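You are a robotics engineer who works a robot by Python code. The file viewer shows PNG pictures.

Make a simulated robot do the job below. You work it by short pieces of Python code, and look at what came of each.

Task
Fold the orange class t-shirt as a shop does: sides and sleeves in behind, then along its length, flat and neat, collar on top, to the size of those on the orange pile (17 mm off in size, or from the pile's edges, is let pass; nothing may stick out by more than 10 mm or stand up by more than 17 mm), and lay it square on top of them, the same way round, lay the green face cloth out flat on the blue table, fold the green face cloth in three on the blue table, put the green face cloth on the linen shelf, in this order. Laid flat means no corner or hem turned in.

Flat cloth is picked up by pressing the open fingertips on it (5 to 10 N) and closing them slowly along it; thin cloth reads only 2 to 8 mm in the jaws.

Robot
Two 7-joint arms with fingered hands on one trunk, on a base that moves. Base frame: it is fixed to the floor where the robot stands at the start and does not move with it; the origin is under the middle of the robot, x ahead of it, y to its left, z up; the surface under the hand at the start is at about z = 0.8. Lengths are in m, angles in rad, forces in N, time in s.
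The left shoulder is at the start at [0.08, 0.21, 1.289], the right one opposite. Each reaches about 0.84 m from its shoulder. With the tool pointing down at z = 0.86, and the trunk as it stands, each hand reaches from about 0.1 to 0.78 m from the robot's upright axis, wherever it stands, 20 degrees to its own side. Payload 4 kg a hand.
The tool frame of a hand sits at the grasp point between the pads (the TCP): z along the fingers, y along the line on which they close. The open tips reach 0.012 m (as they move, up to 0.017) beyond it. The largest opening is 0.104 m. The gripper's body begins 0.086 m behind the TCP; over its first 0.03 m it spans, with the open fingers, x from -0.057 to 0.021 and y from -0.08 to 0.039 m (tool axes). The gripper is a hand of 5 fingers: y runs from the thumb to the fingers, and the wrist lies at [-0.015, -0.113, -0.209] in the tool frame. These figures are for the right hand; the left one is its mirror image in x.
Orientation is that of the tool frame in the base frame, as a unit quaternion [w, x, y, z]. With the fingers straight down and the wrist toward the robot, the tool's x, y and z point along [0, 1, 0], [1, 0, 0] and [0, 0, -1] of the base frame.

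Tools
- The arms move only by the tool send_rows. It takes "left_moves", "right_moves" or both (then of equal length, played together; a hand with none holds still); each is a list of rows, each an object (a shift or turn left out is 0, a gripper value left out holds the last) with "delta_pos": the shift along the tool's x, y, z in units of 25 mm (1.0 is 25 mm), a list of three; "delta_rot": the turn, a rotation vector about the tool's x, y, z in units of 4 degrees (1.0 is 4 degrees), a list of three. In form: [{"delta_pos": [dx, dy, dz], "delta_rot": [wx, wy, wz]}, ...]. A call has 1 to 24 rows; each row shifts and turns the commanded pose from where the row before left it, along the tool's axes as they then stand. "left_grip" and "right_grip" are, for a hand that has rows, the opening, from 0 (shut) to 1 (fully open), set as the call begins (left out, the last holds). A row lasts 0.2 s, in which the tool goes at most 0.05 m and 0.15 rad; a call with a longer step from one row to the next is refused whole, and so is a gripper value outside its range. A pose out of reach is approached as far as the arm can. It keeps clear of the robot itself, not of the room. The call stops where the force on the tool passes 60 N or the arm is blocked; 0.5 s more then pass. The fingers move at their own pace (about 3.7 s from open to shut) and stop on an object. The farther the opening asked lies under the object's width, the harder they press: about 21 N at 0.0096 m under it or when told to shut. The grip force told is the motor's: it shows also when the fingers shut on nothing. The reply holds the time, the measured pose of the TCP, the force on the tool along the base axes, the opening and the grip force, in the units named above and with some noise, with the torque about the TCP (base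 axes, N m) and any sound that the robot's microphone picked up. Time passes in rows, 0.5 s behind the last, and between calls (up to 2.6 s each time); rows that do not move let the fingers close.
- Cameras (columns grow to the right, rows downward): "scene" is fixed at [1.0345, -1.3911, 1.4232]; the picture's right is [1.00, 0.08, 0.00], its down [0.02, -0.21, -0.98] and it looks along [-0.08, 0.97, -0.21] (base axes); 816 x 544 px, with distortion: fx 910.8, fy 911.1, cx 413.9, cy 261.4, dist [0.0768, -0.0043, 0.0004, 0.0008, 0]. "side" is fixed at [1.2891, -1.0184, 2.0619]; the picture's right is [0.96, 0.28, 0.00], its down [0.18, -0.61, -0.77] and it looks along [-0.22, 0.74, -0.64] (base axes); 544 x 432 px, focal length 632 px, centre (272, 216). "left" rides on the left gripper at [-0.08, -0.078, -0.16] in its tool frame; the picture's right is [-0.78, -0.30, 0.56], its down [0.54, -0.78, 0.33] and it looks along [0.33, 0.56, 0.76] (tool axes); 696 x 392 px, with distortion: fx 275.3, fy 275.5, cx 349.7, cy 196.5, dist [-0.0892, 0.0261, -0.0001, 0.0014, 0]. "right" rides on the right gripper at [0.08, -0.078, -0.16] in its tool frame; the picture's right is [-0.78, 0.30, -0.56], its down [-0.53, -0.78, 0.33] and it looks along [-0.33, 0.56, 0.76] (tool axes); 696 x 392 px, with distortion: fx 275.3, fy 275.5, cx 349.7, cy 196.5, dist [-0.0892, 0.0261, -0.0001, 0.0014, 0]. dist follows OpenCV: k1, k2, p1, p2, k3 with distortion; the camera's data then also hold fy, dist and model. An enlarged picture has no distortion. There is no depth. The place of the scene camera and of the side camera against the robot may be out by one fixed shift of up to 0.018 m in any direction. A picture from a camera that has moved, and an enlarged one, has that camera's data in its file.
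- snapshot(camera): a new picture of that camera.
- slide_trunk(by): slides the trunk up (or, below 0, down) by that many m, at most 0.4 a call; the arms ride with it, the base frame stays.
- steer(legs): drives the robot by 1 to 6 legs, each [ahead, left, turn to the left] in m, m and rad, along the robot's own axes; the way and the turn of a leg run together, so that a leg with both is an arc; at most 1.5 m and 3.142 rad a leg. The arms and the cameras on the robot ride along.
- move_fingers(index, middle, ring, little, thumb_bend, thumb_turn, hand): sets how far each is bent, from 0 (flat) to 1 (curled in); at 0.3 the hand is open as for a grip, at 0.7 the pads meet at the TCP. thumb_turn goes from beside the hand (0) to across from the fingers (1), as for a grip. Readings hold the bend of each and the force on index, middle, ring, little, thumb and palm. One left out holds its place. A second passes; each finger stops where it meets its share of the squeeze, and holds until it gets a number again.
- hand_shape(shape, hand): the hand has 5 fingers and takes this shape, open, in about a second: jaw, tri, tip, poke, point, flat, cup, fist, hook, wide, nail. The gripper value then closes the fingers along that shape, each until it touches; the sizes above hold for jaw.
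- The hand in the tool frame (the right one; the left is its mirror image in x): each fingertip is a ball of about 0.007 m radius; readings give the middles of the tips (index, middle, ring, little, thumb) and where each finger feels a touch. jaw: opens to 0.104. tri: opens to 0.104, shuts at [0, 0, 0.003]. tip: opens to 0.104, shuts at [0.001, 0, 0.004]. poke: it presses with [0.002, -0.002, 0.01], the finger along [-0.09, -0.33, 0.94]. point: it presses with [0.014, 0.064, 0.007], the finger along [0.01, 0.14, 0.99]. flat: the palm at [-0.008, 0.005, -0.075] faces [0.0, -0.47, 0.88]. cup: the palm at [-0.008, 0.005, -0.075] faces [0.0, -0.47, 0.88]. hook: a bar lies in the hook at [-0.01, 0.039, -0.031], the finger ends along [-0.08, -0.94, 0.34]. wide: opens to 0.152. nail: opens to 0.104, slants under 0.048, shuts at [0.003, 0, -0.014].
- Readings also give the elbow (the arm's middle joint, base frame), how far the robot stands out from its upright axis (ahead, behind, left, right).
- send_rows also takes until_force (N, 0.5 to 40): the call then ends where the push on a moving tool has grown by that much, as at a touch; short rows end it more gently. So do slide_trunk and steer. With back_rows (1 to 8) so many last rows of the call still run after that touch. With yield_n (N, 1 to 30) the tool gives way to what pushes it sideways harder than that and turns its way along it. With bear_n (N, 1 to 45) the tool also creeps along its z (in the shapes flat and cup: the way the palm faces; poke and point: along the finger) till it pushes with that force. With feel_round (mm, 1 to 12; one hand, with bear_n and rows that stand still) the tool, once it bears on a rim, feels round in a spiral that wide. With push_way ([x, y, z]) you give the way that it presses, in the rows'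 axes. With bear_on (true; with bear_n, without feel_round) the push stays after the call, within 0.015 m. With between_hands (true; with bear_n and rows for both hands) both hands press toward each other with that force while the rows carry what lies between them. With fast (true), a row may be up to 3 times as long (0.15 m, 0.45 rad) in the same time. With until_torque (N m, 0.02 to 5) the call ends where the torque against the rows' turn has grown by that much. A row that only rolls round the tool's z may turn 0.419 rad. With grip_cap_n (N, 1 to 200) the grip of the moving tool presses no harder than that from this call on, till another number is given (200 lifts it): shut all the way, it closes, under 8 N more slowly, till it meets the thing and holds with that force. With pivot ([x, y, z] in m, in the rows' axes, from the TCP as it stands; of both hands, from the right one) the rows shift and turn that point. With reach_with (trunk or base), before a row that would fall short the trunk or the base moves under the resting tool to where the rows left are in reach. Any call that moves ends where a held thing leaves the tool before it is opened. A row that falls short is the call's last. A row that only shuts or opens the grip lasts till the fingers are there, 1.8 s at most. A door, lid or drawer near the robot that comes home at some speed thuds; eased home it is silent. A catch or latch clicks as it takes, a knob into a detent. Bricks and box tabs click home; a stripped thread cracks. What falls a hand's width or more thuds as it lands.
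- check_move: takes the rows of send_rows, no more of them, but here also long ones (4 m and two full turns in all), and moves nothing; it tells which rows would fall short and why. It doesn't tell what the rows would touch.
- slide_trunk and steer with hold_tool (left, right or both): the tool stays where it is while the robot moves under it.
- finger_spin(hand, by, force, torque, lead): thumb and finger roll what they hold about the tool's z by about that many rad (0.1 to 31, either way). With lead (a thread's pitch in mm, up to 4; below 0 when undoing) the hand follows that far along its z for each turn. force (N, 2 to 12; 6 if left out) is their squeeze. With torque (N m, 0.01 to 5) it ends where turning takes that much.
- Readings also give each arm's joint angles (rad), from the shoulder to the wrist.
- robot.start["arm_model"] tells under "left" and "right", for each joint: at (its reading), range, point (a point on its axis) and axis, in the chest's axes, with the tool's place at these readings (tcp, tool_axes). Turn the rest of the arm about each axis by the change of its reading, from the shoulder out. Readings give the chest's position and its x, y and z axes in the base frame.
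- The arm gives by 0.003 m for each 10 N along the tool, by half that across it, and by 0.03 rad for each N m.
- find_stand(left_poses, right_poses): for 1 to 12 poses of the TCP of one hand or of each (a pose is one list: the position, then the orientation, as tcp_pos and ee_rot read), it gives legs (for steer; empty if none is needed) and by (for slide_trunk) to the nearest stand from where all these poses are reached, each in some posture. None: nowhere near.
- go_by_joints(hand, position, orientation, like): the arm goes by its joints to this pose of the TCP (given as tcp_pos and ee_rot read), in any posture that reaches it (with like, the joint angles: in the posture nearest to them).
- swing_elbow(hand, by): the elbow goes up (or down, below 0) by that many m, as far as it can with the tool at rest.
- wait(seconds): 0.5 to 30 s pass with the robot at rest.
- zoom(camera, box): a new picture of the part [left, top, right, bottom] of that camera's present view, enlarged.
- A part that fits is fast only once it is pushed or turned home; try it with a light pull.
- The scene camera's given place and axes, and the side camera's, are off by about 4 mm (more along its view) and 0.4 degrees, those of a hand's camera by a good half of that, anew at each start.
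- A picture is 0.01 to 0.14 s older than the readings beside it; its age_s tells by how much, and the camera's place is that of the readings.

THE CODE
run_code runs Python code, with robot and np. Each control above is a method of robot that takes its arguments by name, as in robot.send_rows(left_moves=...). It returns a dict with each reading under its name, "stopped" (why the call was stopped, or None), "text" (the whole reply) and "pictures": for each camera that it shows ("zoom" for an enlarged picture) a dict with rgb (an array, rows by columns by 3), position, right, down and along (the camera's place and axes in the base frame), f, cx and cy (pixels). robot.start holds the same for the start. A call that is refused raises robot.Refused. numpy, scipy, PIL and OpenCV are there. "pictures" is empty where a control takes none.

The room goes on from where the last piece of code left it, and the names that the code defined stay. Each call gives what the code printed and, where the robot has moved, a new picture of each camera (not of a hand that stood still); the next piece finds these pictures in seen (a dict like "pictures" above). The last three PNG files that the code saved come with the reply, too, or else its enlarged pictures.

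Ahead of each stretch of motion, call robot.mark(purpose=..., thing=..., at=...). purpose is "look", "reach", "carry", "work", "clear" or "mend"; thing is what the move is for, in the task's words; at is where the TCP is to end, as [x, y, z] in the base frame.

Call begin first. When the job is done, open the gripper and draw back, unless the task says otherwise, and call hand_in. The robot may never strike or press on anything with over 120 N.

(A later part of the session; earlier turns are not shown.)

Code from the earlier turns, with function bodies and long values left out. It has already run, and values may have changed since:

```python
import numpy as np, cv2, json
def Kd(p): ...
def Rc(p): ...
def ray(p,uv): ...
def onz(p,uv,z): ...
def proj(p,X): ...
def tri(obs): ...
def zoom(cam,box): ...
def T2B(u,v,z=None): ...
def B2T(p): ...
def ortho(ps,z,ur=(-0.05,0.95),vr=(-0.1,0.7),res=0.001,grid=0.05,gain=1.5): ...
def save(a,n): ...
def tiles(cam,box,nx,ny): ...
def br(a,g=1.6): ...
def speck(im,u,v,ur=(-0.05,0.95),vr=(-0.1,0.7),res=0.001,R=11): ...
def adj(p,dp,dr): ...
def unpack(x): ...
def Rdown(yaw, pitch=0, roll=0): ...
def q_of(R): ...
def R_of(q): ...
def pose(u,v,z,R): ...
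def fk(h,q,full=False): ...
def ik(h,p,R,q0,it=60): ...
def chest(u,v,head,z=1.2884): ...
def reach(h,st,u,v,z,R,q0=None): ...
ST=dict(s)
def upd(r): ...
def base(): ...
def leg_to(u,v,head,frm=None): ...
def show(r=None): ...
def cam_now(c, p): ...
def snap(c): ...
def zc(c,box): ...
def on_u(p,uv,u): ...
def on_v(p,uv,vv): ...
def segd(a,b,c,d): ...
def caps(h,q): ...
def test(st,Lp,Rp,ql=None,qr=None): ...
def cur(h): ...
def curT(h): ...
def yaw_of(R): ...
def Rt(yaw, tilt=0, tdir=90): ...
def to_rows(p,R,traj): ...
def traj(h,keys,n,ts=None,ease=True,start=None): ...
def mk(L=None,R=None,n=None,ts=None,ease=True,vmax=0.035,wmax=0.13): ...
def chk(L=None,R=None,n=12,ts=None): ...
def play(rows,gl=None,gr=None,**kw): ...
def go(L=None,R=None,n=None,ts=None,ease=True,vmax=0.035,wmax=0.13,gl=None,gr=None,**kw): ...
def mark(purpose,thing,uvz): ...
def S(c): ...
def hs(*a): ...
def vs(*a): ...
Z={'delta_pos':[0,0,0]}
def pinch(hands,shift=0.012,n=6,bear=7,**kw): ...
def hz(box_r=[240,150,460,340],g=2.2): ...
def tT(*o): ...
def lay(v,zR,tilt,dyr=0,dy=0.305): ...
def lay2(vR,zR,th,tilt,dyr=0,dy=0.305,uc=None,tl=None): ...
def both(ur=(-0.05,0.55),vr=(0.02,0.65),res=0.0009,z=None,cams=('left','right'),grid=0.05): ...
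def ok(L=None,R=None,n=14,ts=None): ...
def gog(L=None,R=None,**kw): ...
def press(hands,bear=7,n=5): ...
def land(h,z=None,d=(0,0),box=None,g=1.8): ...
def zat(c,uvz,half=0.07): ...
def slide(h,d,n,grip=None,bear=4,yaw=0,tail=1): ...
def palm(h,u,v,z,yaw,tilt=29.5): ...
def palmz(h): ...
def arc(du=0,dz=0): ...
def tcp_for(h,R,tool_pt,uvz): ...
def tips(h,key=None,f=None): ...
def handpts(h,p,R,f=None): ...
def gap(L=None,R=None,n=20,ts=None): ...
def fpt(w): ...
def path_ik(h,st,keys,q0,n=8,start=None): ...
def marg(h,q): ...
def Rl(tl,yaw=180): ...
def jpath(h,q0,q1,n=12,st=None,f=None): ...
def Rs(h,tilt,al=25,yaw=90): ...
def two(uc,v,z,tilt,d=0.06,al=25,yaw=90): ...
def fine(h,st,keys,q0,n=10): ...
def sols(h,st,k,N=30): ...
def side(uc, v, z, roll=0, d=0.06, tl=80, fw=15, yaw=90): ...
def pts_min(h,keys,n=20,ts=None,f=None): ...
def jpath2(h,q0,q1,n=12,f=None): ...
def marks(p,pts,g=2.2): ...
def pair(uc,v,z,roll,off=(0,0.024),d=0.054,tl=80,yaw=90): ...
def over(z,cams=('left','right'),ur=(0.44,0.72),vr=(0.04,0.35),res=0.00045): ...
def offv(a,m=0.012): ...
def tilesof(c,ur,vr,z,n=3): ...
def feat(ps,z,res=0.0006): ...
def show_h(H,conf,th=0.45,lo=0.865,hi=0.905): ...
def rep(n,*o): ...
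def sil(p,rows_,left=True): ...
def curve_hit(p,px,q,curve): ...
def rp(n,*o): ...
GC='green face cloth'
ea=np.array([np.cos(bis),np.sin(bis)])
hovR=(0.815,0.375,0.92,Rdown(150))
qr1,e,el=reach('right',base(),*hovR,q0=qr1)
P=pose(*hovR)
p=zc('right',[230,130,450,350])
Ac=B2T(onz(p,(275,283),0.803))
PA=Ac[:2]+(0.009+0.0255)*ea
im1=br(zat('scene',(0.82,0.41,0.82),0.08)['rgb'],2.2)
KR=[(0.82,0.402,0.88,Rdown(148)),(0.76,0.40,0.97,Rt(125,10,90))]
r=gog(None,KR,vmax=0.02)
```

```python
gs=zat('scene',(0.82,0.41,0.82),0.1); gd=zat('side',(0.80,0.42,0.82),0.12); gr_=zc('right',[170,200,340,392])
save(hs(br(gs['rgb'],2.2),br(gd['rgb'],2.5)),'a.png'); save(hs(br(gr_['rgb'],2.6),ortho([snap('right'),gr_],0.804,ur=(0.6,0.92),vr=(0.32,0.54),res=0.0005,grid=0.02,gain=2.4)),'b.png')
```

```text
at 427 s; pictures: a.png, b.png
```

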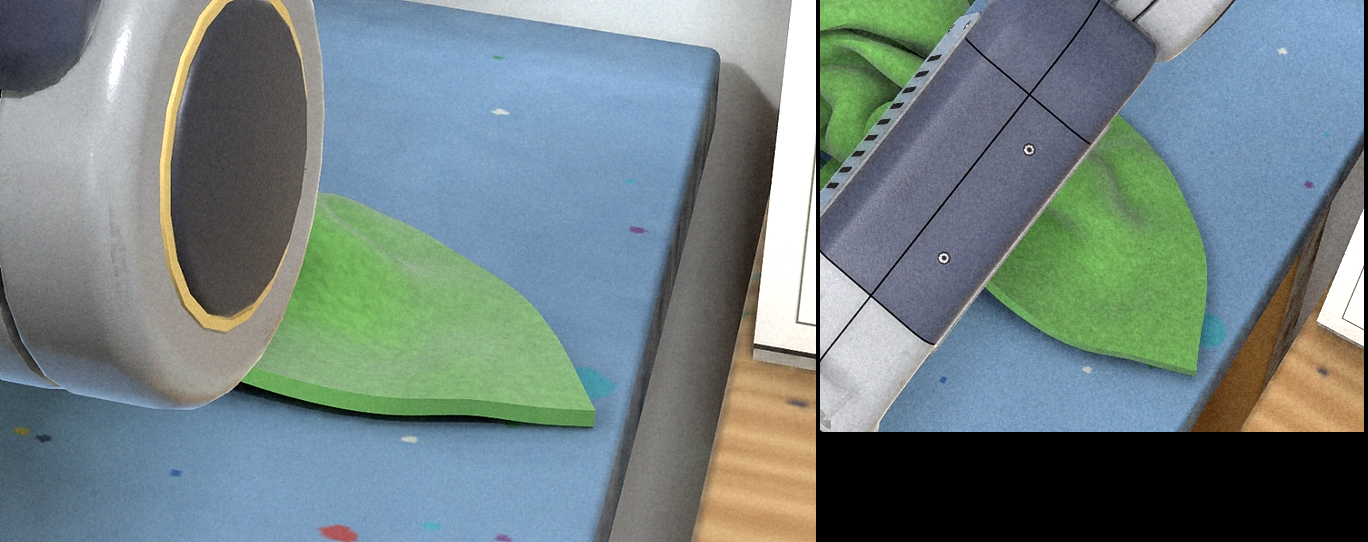

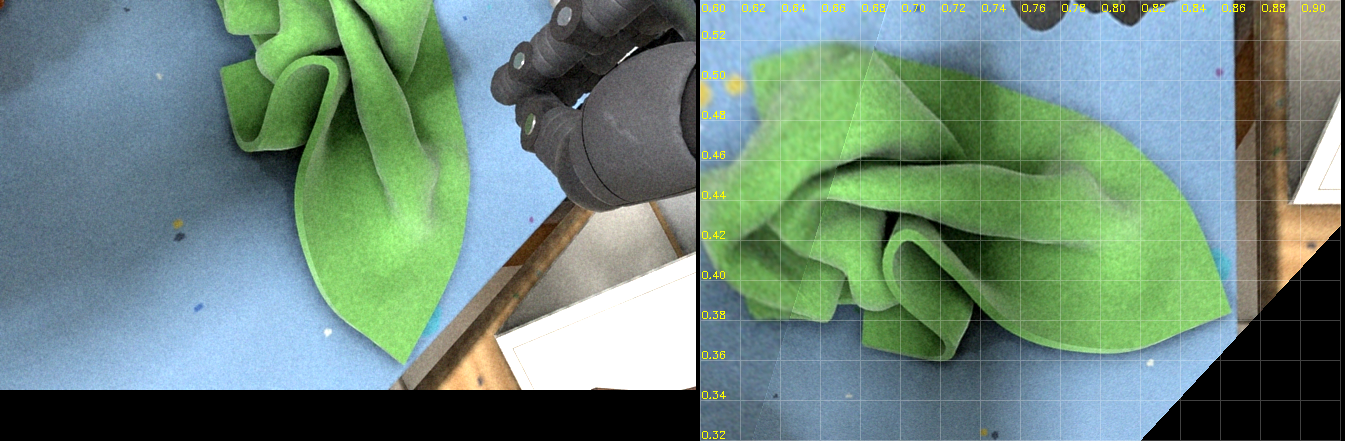

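```python
Ac=tT((gs,(594,412)),(gd,(376,372)),(gr_,(404,363)))[0]; print(Ac)
bis=np.radians(160); ea=np.array([np.cos(bis),np.sin(bis)]); PA=Ac[:2]+(0.014+0.035)*ea+np.array([0,0.002]); print(PA)
mark('mend',GC,(*PA,0.813))
RA=Rt(160,-3,160)
r=gog(None,[(0.80,0.402,0.89,Rdown(150)),(*PA,0.84,RA),(*PA,0.819,RA)],ts=[0.5,0.8,1],gr=0.056/0.104,vmax=0.02)
press(['right'],9,6); print(tips('right'))
im1=br(zat('scene',(0.82,0.40,0.82),0.08)['rgb'],2.2)
r=upd(robot.send_rows(right_moves=[{'delta_pos':[0,-0.014/6/0.025,0]}]*6,right_grip=0.024/0.104,bear_n=9)); show(r); print(tips('right'))
save(hs(im1,br(zat('scene',(0.82,0.40,0.82),0.08)['rgb'],2.2)),'a.png'); save(br(zc('right',[270,180,400,320])['rgb'],2.6),'b.png')
```

```text
[0.8666 0.3858 0.8031]
[0.8205 0.4046]
left uvz [0.2195 0.2801 0.9848] F [-1.8, 2.3, -1.0] w 0.1006 grip 0.0 ff [0.0, 0.0, 0.0, 0.0, 0.0, 0.0]
right uvz [0.8204 0.4044 0.8196] F [0.0, 2.5, 3.9] w 0.0563 grip 0.1 ff [0.0, 0.0, 0.1, 0.1, 0.0, 0.0]
t 430.0 base [ 0.533 -0.131 90.101] chest z 1.2912
left uvz [0.2195 0.28   0.9848] F [-2.1, 2.2, -1.1] w 0.1006 grip 0.1 ff [0.1, 0.1, 0.1, 0.0, 0.0, 0.0]
right uvz [0.8208 0.4047 0.8182] F [1.2, 2.9, 8.2] w 0.0565 grip 0.1 ff [0.0, 0.1, 0.1, 0.1, 0.0, 0.0]
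t 431.3 base [ 0.533 -0.131 90.101] chest z 1.2911
[[0.7865 0.4116 0.8137]
 [0.792  0.4273 0.8127]
 [0.7972 0.444  0.8168]
 [0.7993 0.4581 0.8284]
 [0.8546 0.3935 0.8167]]
STOPPED stopped in row 5 (right hand): the held thing left the tool; the commanded pose is now the measured one
left uvz [0.22   0.2799 0.9852] F [-1.9, 2.4, -0.8] w 0.1006 grip 0.1 ff [0.1, 0.0, 0.1, 0.0, 0.0, 0.0]
right uvz [0.8297 0.4018 0.8185] F [3.4, 0.9, 6.0] w 0.0214 grip 0.1 ff [0.1, 0.0, 0.1, 0.0, 0.1, 0.1]
t 432.8 base [ 0.533 -0.131 90.101] chest z 1.2912
[[0.8118 0.4023 0.8139]
 [0.815  0.4191 0.8127]
 [0.8208 0.4348 0.8176]
 [0.823  0.4495 0.8304]
 [0.8475 0.395  0.817 ]]
at 433 s; pictures: scene, right, side, a.png, b.png
```

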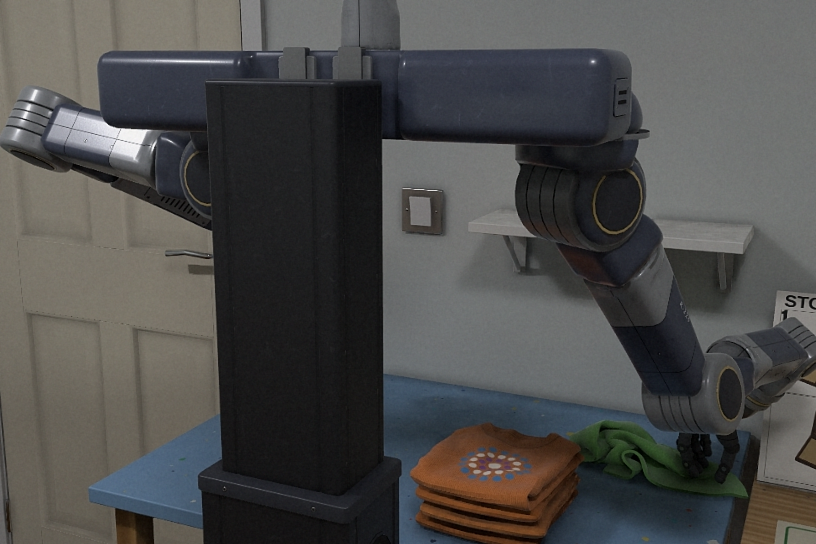

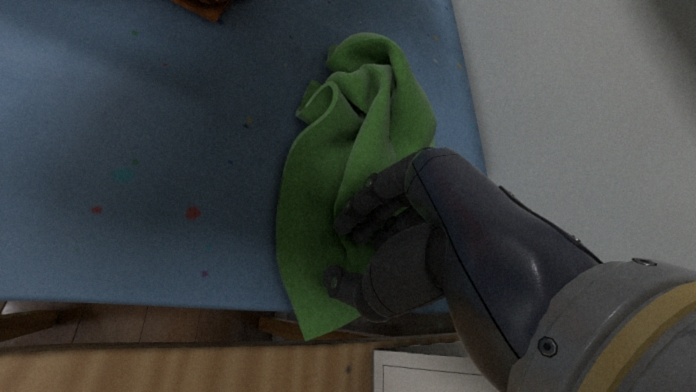

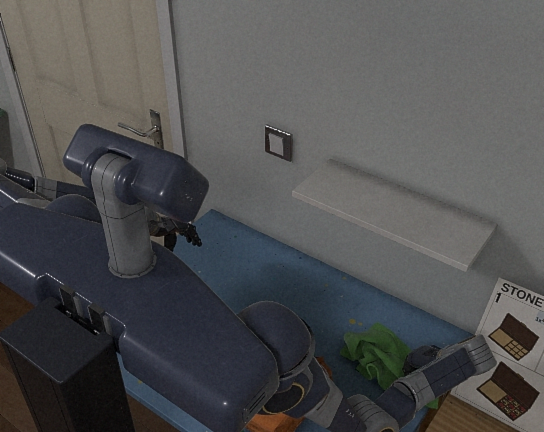

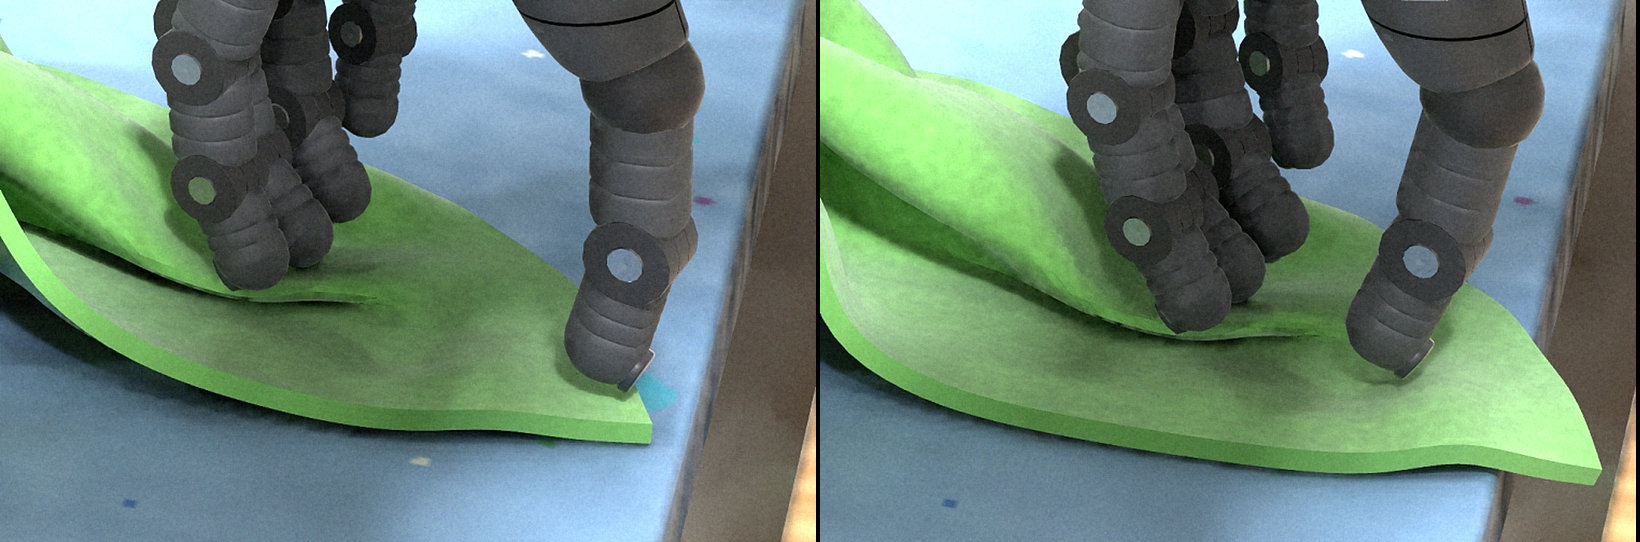

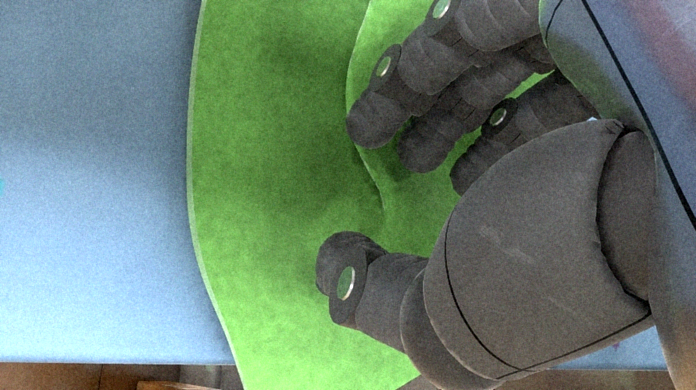

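```python
slide('right',(-0.04,-0.04),6,bear=5)
t=curT('right')
r=go(None,[(t[0],t[1],0.84,cur('right')[1])],n=3)
r=go(None,[(t[0]+0.005,t[1]-0.005,0.86,Rt(160,2,160))],n=6,gr=0.06/0.104); show(r)
gs=zat('scene',(0.80,0.37,0.82),0.1); gd=zat('side',(0.80,0.38,0.82),0.12)
save(hs(br(gs['rgb'],2.2),br(gd['rgb'],2.5)),'a.png'); save(both(ur=(0.62,0.9),vr=(0.28,0.5),res=0.0005,z=0.804,cams=('right',),grid=0.02),'b.png')
```

```text
left uvz [0.2196 0.2804 0.9848] F [-2.0, 2.4, -1.2] w 0.1006 grip 0.0 ff [0.0, 0.1, 0.0, 0.1, 0.0, 0.0]
right uvz [0.7889 0.3625 0.8186] F [3.4, 3.0, 3.9] w 0.025 grip 0.2 ff [0.0, 0.0, 0.0, 0.0, 0.1, 0.0]
t 434.8 base [ 0.533 -0.131 90.101] chest z 1.2911
left uvz [0.2197 0.2804 0.9848] F [-1.9, 2.6, -1.2] w 0.1006 grip 0.1 ff [0.2, 0.1, 0.1, 0.0, 0.0, 0.0]
right uvz [0.7943 0.3578 0.8601] F [0.4, 2.8, -0.7] w 0.0581 grip 0.0 ff [0.1, 0.0, 0.0, 0.0, 0.0, 0.0]
t 437.2 base [ 0.533 -0.131 90.101] chest z 1.2911
at 437 s; pictures: scene, right, side, a.png, b.png
```

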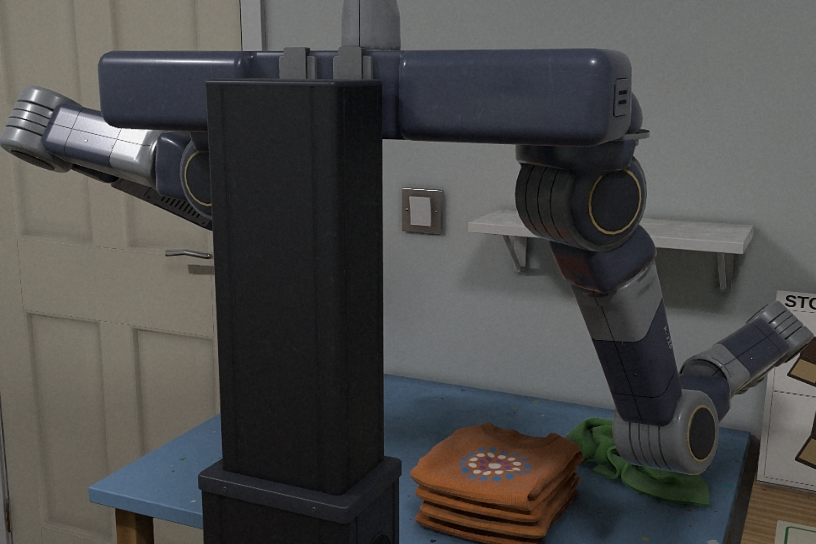

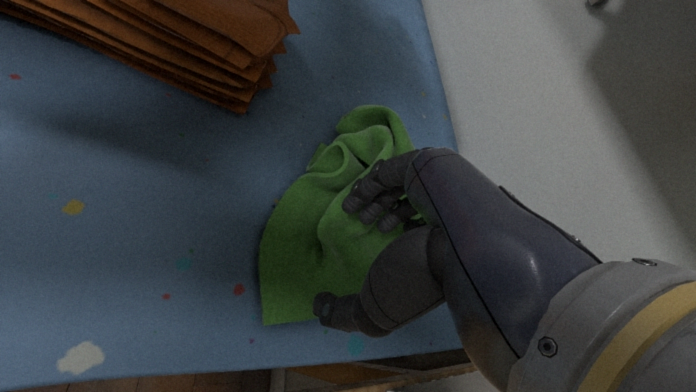

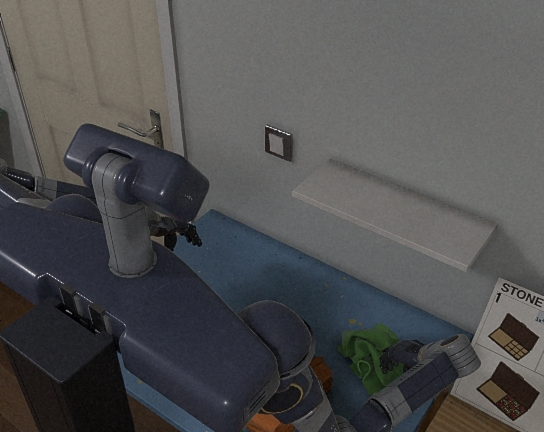

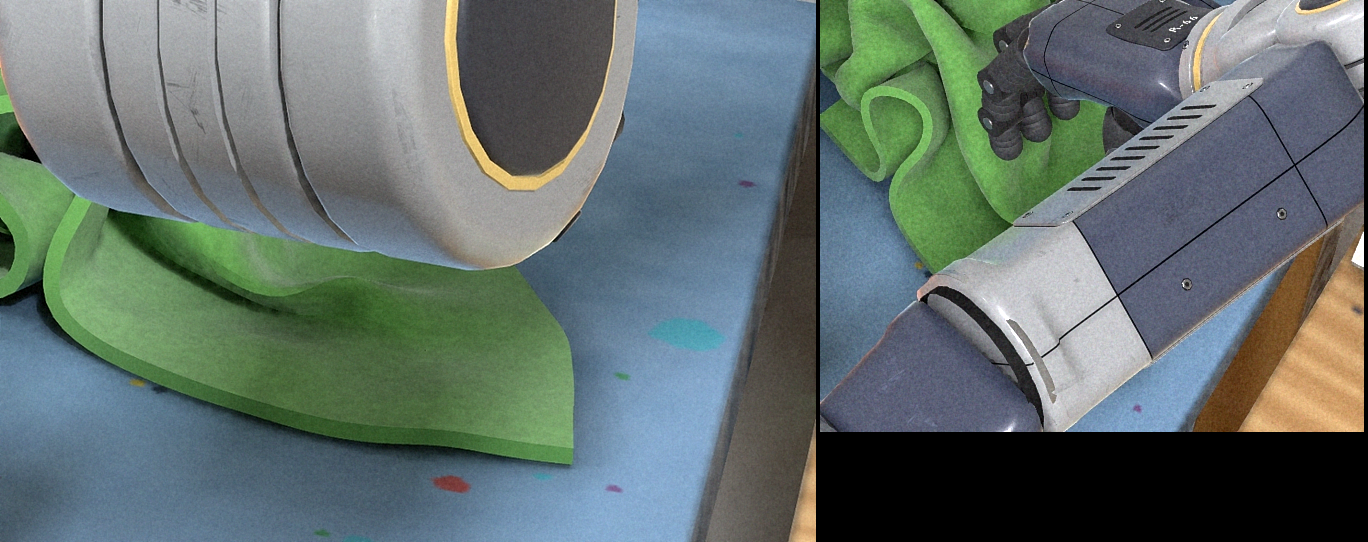

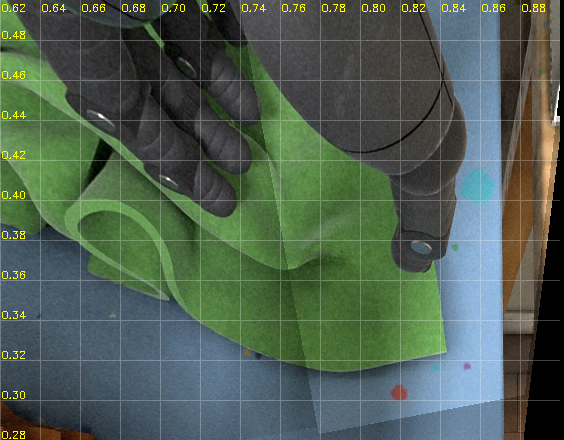

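```python
RA=Rt(175,1.5,175)
r=gog(None,[(0.792,0.342,0.835,RA),(0.792,0.341,0.8185,RA)],vmax=0.015)
def tq(h):
    p,R=cur(h); T=np.array(ST[h+'_wrist_torque']); return np.round(R.T@T,2)
print('tq free',tq('right'))
press(['right'],8,6); print(tips('right'),tq('right'))
im1=br(zc('right',[250,160,420,340])['rgb'],2.6)
r=upd(robot.send_rows(right_moves=[{'delta_pos':[0,-0.008/6/0.025,0]}]*6+[Z],right_grip=0.024/0.104,bear_n=8)); show(r); print(tips('right'),tq('right'))
save(hs(im1,br(zc('right',[250,160,420,340])['rgb'],2.6)),'b.png'); save(br(zat('scene',(0.80,0.34,0.82),0.08)['rgb'],2.2),'a.png')
```

```text
left uvz [0.2197 0.2804 0.9848] F [-2.1, 2.4, -1.1] w 0.1006 grip 0.1 ff [0.0, 0.0, 0.0, 0.0, 0.0, 0.0]
right uvz [0.7913 0.3407 0.8186] F [-1.2, 2.1, -2.5] w 0.0581 grip 0.0 ff [0.0, 0.1, 0.0, 0.1, 0.1, 0.0]
t 438.5 base [ 0.533 -0.131 90.101] chest z 1.2911
tq free [ 0.07  0.18 -0.21]
left uvz [0.2194 0.2803 0.9846] F [-2.2, 1.9, -1.6] w 0.1006 grip 0.0 ff [0.0, 0.1, 0.0, 0.0, 0.0, 0.0]
right uvz [0.7914 0.341  0.8145] F [-1.2, 1.4, 8.1] w 0.0606 grip 0.0 ff [0.0, 0.0, 0.1, 0.1, 0.1, 0.0]
t 440.1 base [ 0.533 -0.131 90.101] chest z 1.2911
[[0.7543 0.3391 0.8114]
 [0.7554 0.3549 0.8108]
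 [0.755  0.3724 0.815 ]
 [0.7543 0.3872 0.8275]
 [0.8293 0.3381 0.811 ]] [ 0.32  0.11 -0.22]
left uvz [0.2188 0.2797 0.9848] F [-2.4, 1.6, -1.4] w 0.1006 grip 0.0 ff [0.1, 0.1, 0.1, 0.0, 0.0, 0.1]
right uvz [0.7973 0.3406 0.8137] F [-2.6, 1.6, 8.3] w 0.0142 grip 1.1 ff [0.1, 0.0, 0.1, 0.1, 0.0, 0.0]
t 442.2 base [ 0.533 -0.131 90.101] chest z 1.2912
[[0.7856 0.3357 0.8108]
 [0.7877 0.3524 0.8096]
 [0.7865 0.3679 0.8155]
 [0.7925 0.3837 0.8267]
 [0.8108 0.338  0.8113]] [ 0.03 -0.05 -0.06]
at 442 s; pictures: scene, right, side, b.png, a.png
```

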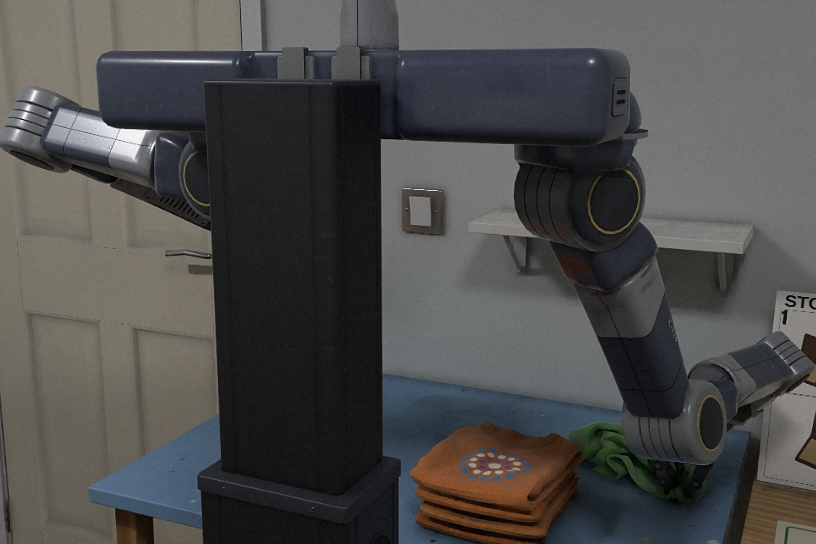

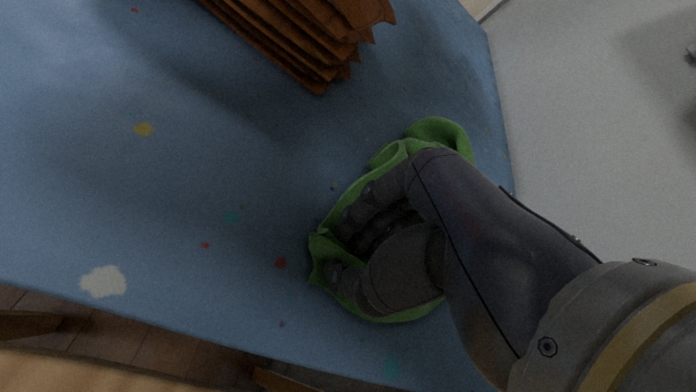

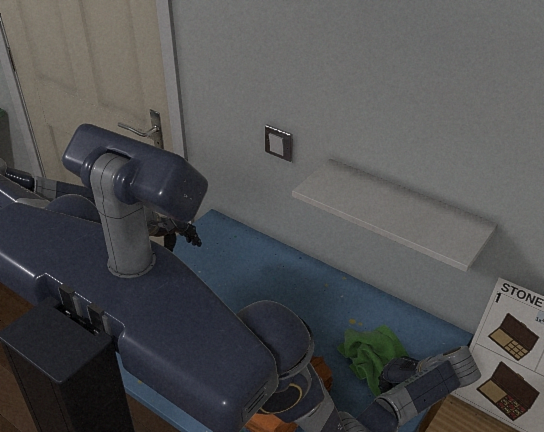

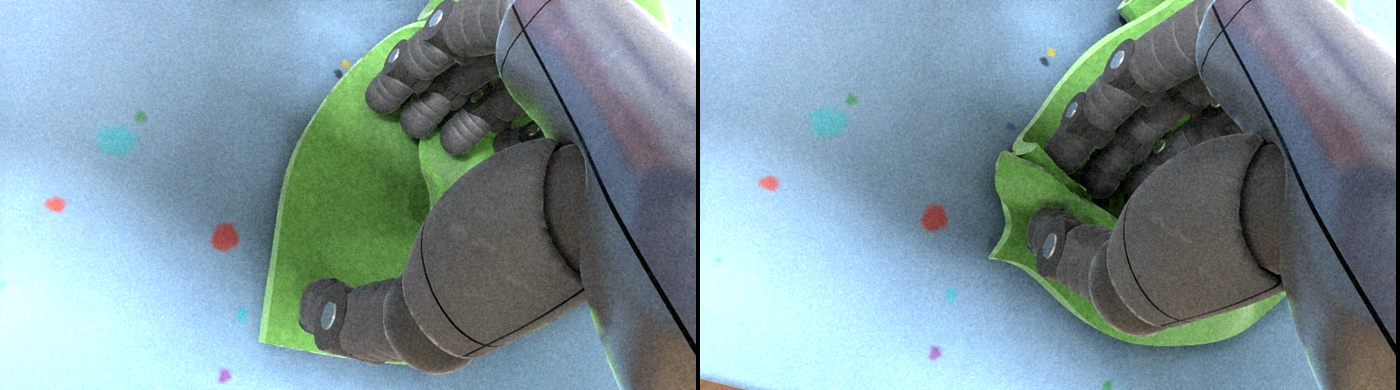

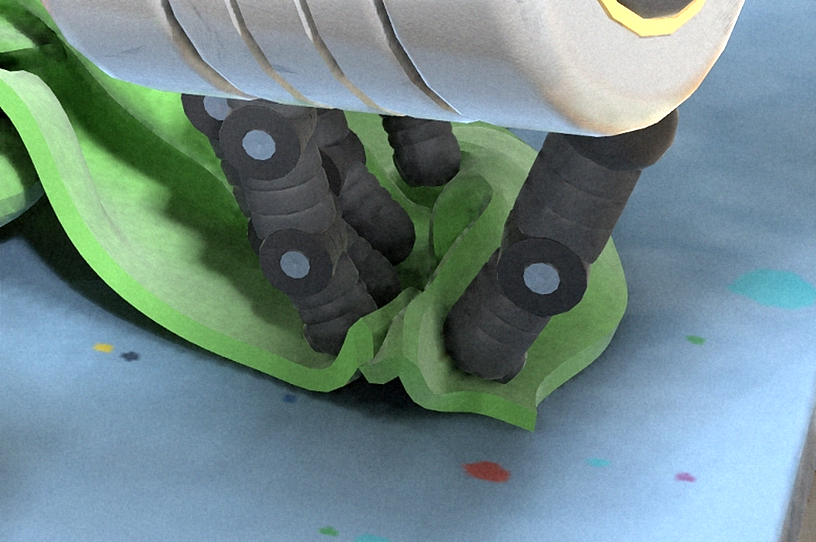

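```python
r=upd(robot.send_rows(right_moves=[Z]*6,right_grip=0.0,bear_n=8)); show(r); print(tips('right'))
t=curT('right'); mark('carry',GC,(0.38,0.10,0.815))
r=go(None,[(t[0]-0.005,t[1]+0.005,0.87,cur('right')[1])],n=7); show(r)
save(hs(br(zc('right',[200,130,420,340])['rgb'],2.6),br(zat('scene',(0.79,0.35,0.84),0.1)['rgb'],2.2)),'a.png')
```

```text
left uvz [0.2191 0.2804 0.9846] F [-2.2, 1.7, -1.4] w 0.1006 grip 0.1 ff [0.1, 0.1, 0.1, 0.0, 0.1, 0.0]
right uvz [0.7983 0.3414 0.8138] F [0.2, 2.7, 8.8] w 0.0042 grip 20.8 ff [0.0, 0.0, 0.1, 0.0, 0.1, 0.1]
t 444.4 base [ 0.533 -0.131 90.101] chest z 1.2911
[[0.791  0.3361 0.8099]
 [0.7921 0.3515 0.8098]
 [0.7915 0.3685 0.8155]
 [0.8    0.3836 0.8261]
 [0.8098 0.3398 0.8116]]
left uvz [0.2197 0.2804 0.9848] F [-1.9, 1.3, -1.1] w 0.1006 grip 0.0 ff [0.0, 0.0, 0.1, 0.1, 0.0, 0.0]
right uvz [0.7944 0.3451 0.8659] F [0.5, 4.2, -1.5] w 0.0 grip 20.9 ff [0.0, 0.1, 0.0, 0.1, 0.1, 0.0]
t 446.2 base [ 0.533 -0.131 90.101] chest z 1.2911
at 446 s; pictures: scene, right, side, a.png
```

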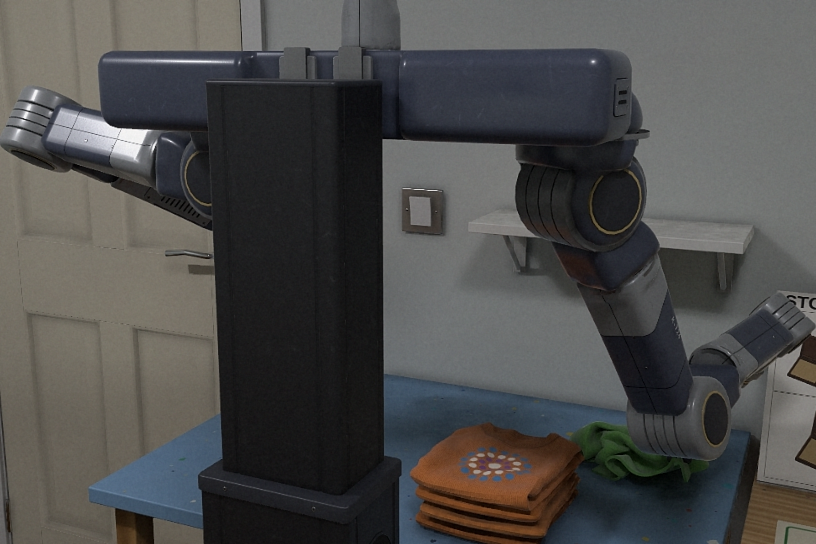

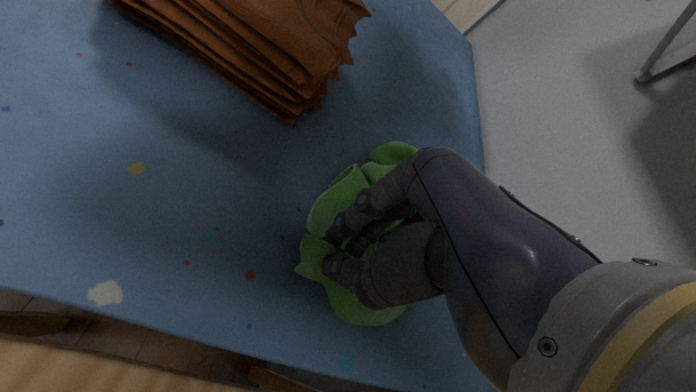

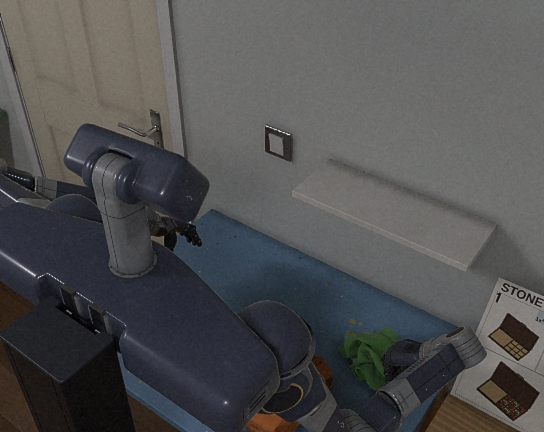

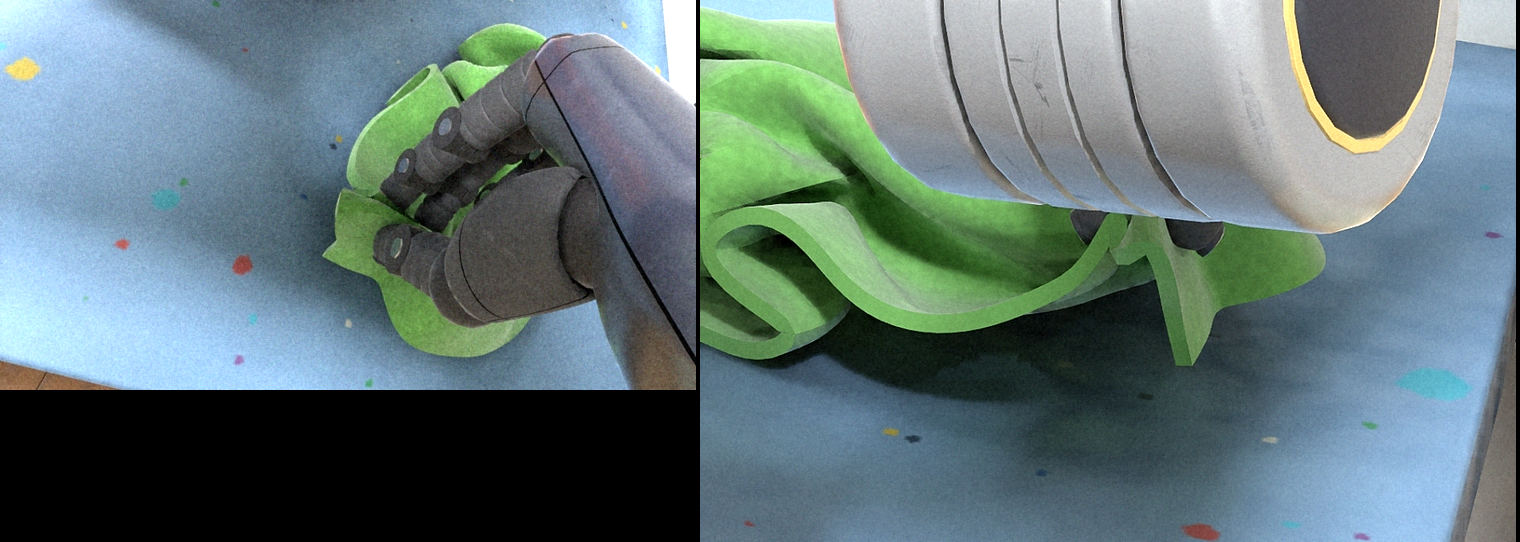

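```python
KR=[(0.77,0.39,0.94,Rt(150,5,90)),(0.68,0.42,0.965,Rt(125,12,90)),(0.55,0.42,0.97,Rt(115,12,90))]
Q,e,m,dq,el=fine('right',base(),[(*curT('right'),cur('right')[1])]+KR,np.array(ST['right_joint angles']),6); print(round(e,4),round(m,2),np.round(el[::3],2))
P=np.array([[B2T(x) for x in handpts('right',p,R)] for p,R in traj('right',KR,20)]); hi=P[P[...,2]>1.09]; print('max v of high points',hi[:,1].max()); print(gap(None,KR).min())
r=gog(None,KR,vmax=0.022)
if ST['right_finger_force']>10:
    b0=base(); w1=(0.38,b0[1],90); w2=(0.28,-0.2,90)
    r=upd(robot.steer(legs=[leg_to(*w1),leg_to(*w2,frm=w1)])); show(r)
```

```text
0.0 0.26 [[0.83 0.06 1.03]
 [0.83 0.06 1.02]
 [0.81 0.06 1.02]
 [0.79 0.05 1.01]
 [0.77 0.03 1.  ]
 [0.76 0.04 1.  ]]
max v of high points 0.3882731109120179
0.251
left uvz [0.2192 0.2805 0.9846] F [-2.1, 1.6, -1.2] w 0.1006 grip 0.1 ff [0.0, 0.0, 0.1, 0.0, 0.0, 0.0]
right uvz [0.5494 0.4195 0.9704] F [2.5, 1.5, 0.7] w 0.0 grip 20.6 ff [0.0, 0.0, 0.0, 0.1, 0.1, 0.0]
t 451.3 base [ 0.533 -0.131 90.101] chest z 1.2911
left uvz [-0.0342  0.2118  0.9846] F [-0.7, -0.7, -0.2] w 0.1006 grip 0.0 ff [0.1, 0.1, 0.0, 0.1, 0.0, 0.0]
right uvz [0.2969 0.3508 0.9702] F [-0.1, 1.5, -0.1] w 0.0 grip 21.5 ff [0.0, 0.1, 0.0, 0.1, 0.0, 0.0]
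t 454.3 base [ 0.278 -0.206 90.044] chest z 1.2911
at 454 s; pictures: scene, right, left, side
```

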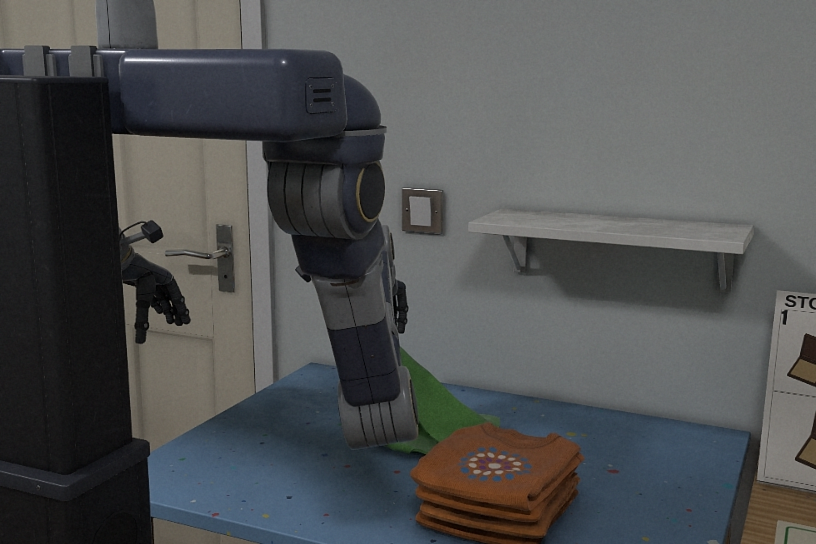

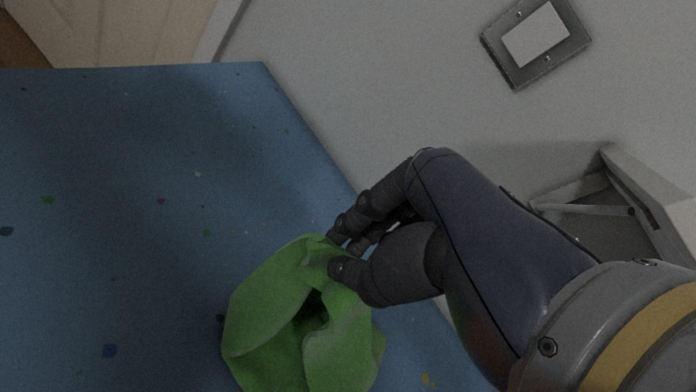

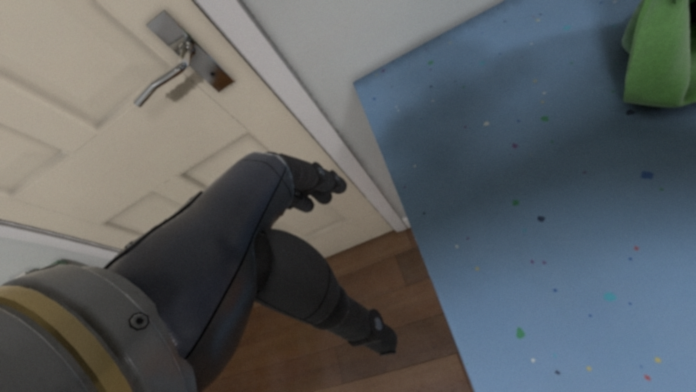

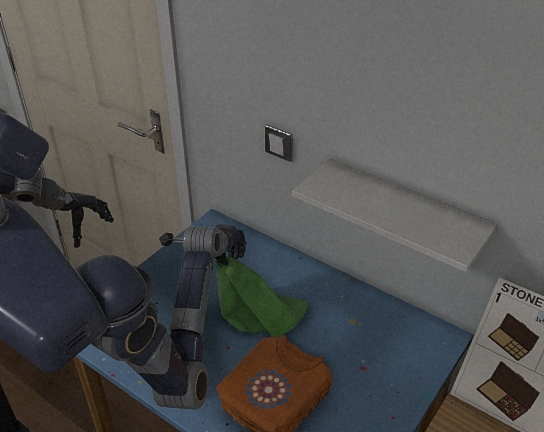

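```python
r=upd(robot.slide_trunk(by=0.12)); show(r)
KR=[(0.31,0.33,1.16,Rt(115,16,90)),(0.32,0.30,1.235,Rt(115,20,90))]
KL=[(0.0,0.24,1.03,Rs('left',0,45)),(0.05,0.27,0.97,Rs('left',0,75))]
st=(*base(),ST['chest position'][2])
for h,K in(('left',KL),('right',KR)):
    Q,e,m,dq,el=fine(h,st,[(*curT(h),cur(h)[1])]+K,np.array(ST[h+'_joint angles']),8); print(h,round(e,4),round(m,2),round(dq,2),np.round(Q[-1],2),np.round(el[-1],2))
print(gap(KL,KR).min(),ok(KL,KR))
```

```text
left uvz [-0.0347  0.2124  1.1037] F [-1.7, -0.6, -0.6] w 0.1006 grip 0.0 ff [0.1, 0.0, 0.0, 0.0, 0.0, 0.0]
right uvz [0.2974 0.3516 1.0894] F [1.0, 2.0, -0.4] w 0.0 grip 20.8 ff [0.1, 0.1, 0.1, 0.0, 0.0, 0.0]
t 456.5 base [ 0.278 -0.206 90.044] chest z 1.4113
left 0.0002 0.05 0.3 [ 1.02  1.01 -2.47  0.76  0.59  1.09  1.94] [-0.16 -0.    1.26]
right 0.0002 0.45 0.03 [-0.03  0.56 -0.42  2.01  0.06 -1.56  0.05] [0.49 0.01 1.15]
0.256 True
at 457 s; pictures: scene, right, left, side
```

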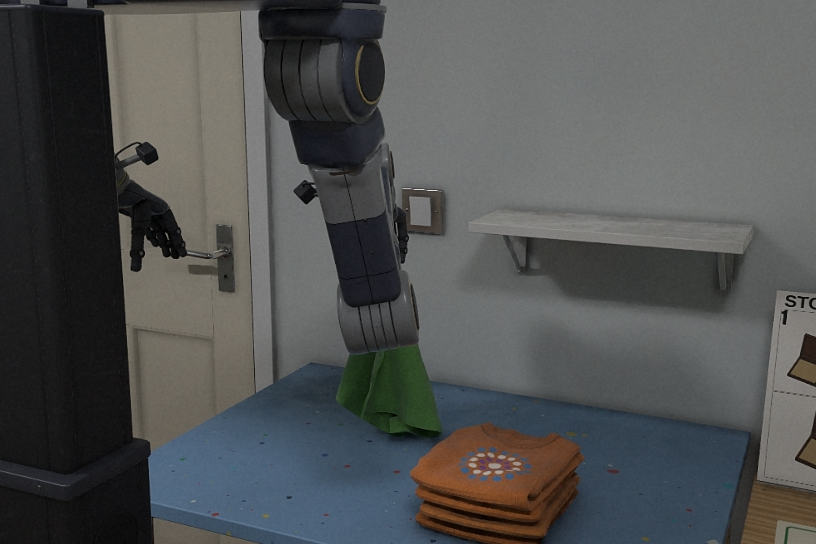

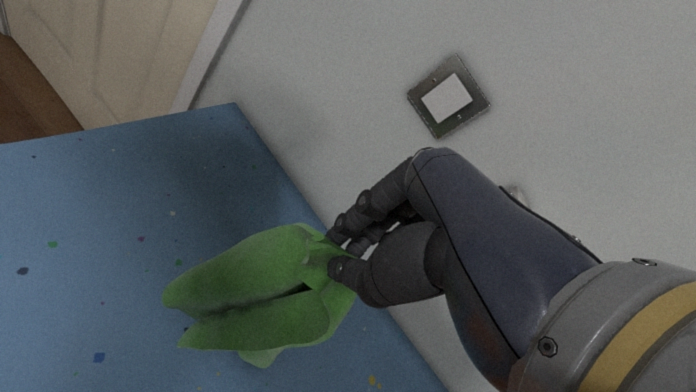

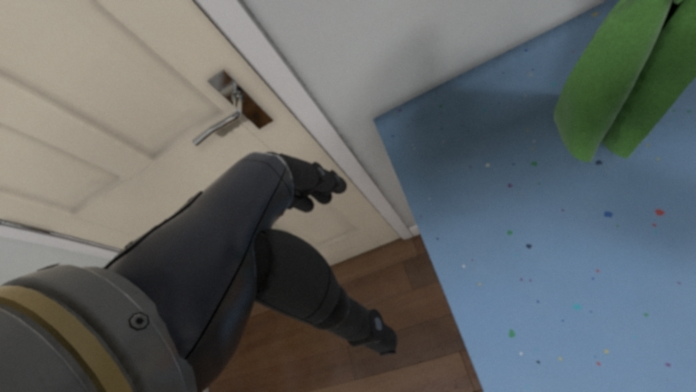

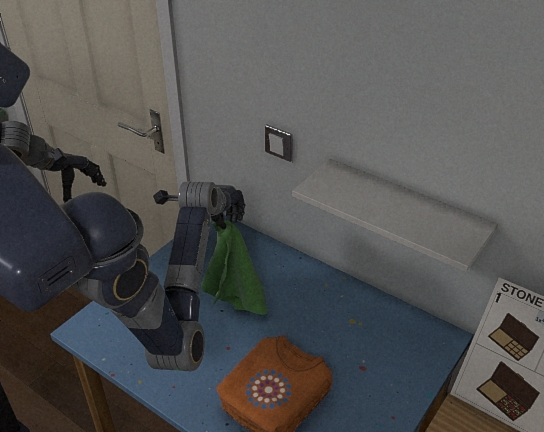

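```python
r=upd(robot.swing_elbow(hand='left',by=-0.3)); print(ST['left_joint angles'],B2T(np.array(ST['left_elbow'])))
KR=[(0.31,0.33,1.19,Rt(115,16,90)),(0.32,0.30,1.29,Rt(115,20,90))]
KL=[(0.01,0.24,1.06,Rs('left',0,40)),(0.06,0.26,1.03,Rs('left',0,65))]
st=(*base(),ST['chest position'][2])
for h,K in(('left',KL),('right',KR)):
    Q,e,m,dq,el=fine(h,st,[(*curT(h),cur(h)[1])]+K,np.array(ST[h+'_joint angles']),8); print(h,round(e,4),round(m,2),round(dq,2),np.round(Q[-1],2),np.round(el[-1],2))
print(gap(KL,KR).min())
r=gog(KL,KR,vmax=0.02,gl=0.6)
gs=zat('scene',(0.32,0.3,1.08),0.33); gd=zat('side',(0.32,0.3,1.08),0.28)
save(hs(br(gs['rgb'],2.2),br(gd['rgb'],2.5)),'a.png'); save(hs(br(snap('left')['rgb'],1.8),br(snap('right')['rgb'],2.4)),'b.png')
```

```text
[1.719, 0.532, -1.391, 2.051, 0.716, -1.408, 0.129] [-0.0763 -0.1634  1.151 ]
left 0.0 0.19 0.06 [ 1.46  0.37 -1.17  1.26  1.6  -1.22 -0.3 ] [-0.03 -0.14  1.13]
right 0.0003 0.27 0.04 [-0.06  0.76 -0.38  2.    0.12 -1.74  0.07] [0.48 0.06 1.18]
0.254
left uvz [0.0608 0.2594 1.0302] F [-1.0, 2.6, 1.2] w 0.0622 grip 0.0 ff [0.1, 0.1, 0.0, 0.0, 0.0, 0.0]
right uvz [0.3195 0.2999 1.2898] F [-1.1, 3.3, -1.2] w 0.0 grip 20.9 ff [0.0, 0.0, 0.0, 0.0, 0.1, 0.1]
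t 465.4 base [ 0.278 -0.206 90.044] chest z 1.411
at 466 s; pictures: scene, right, left, side, a.png, b.png
```

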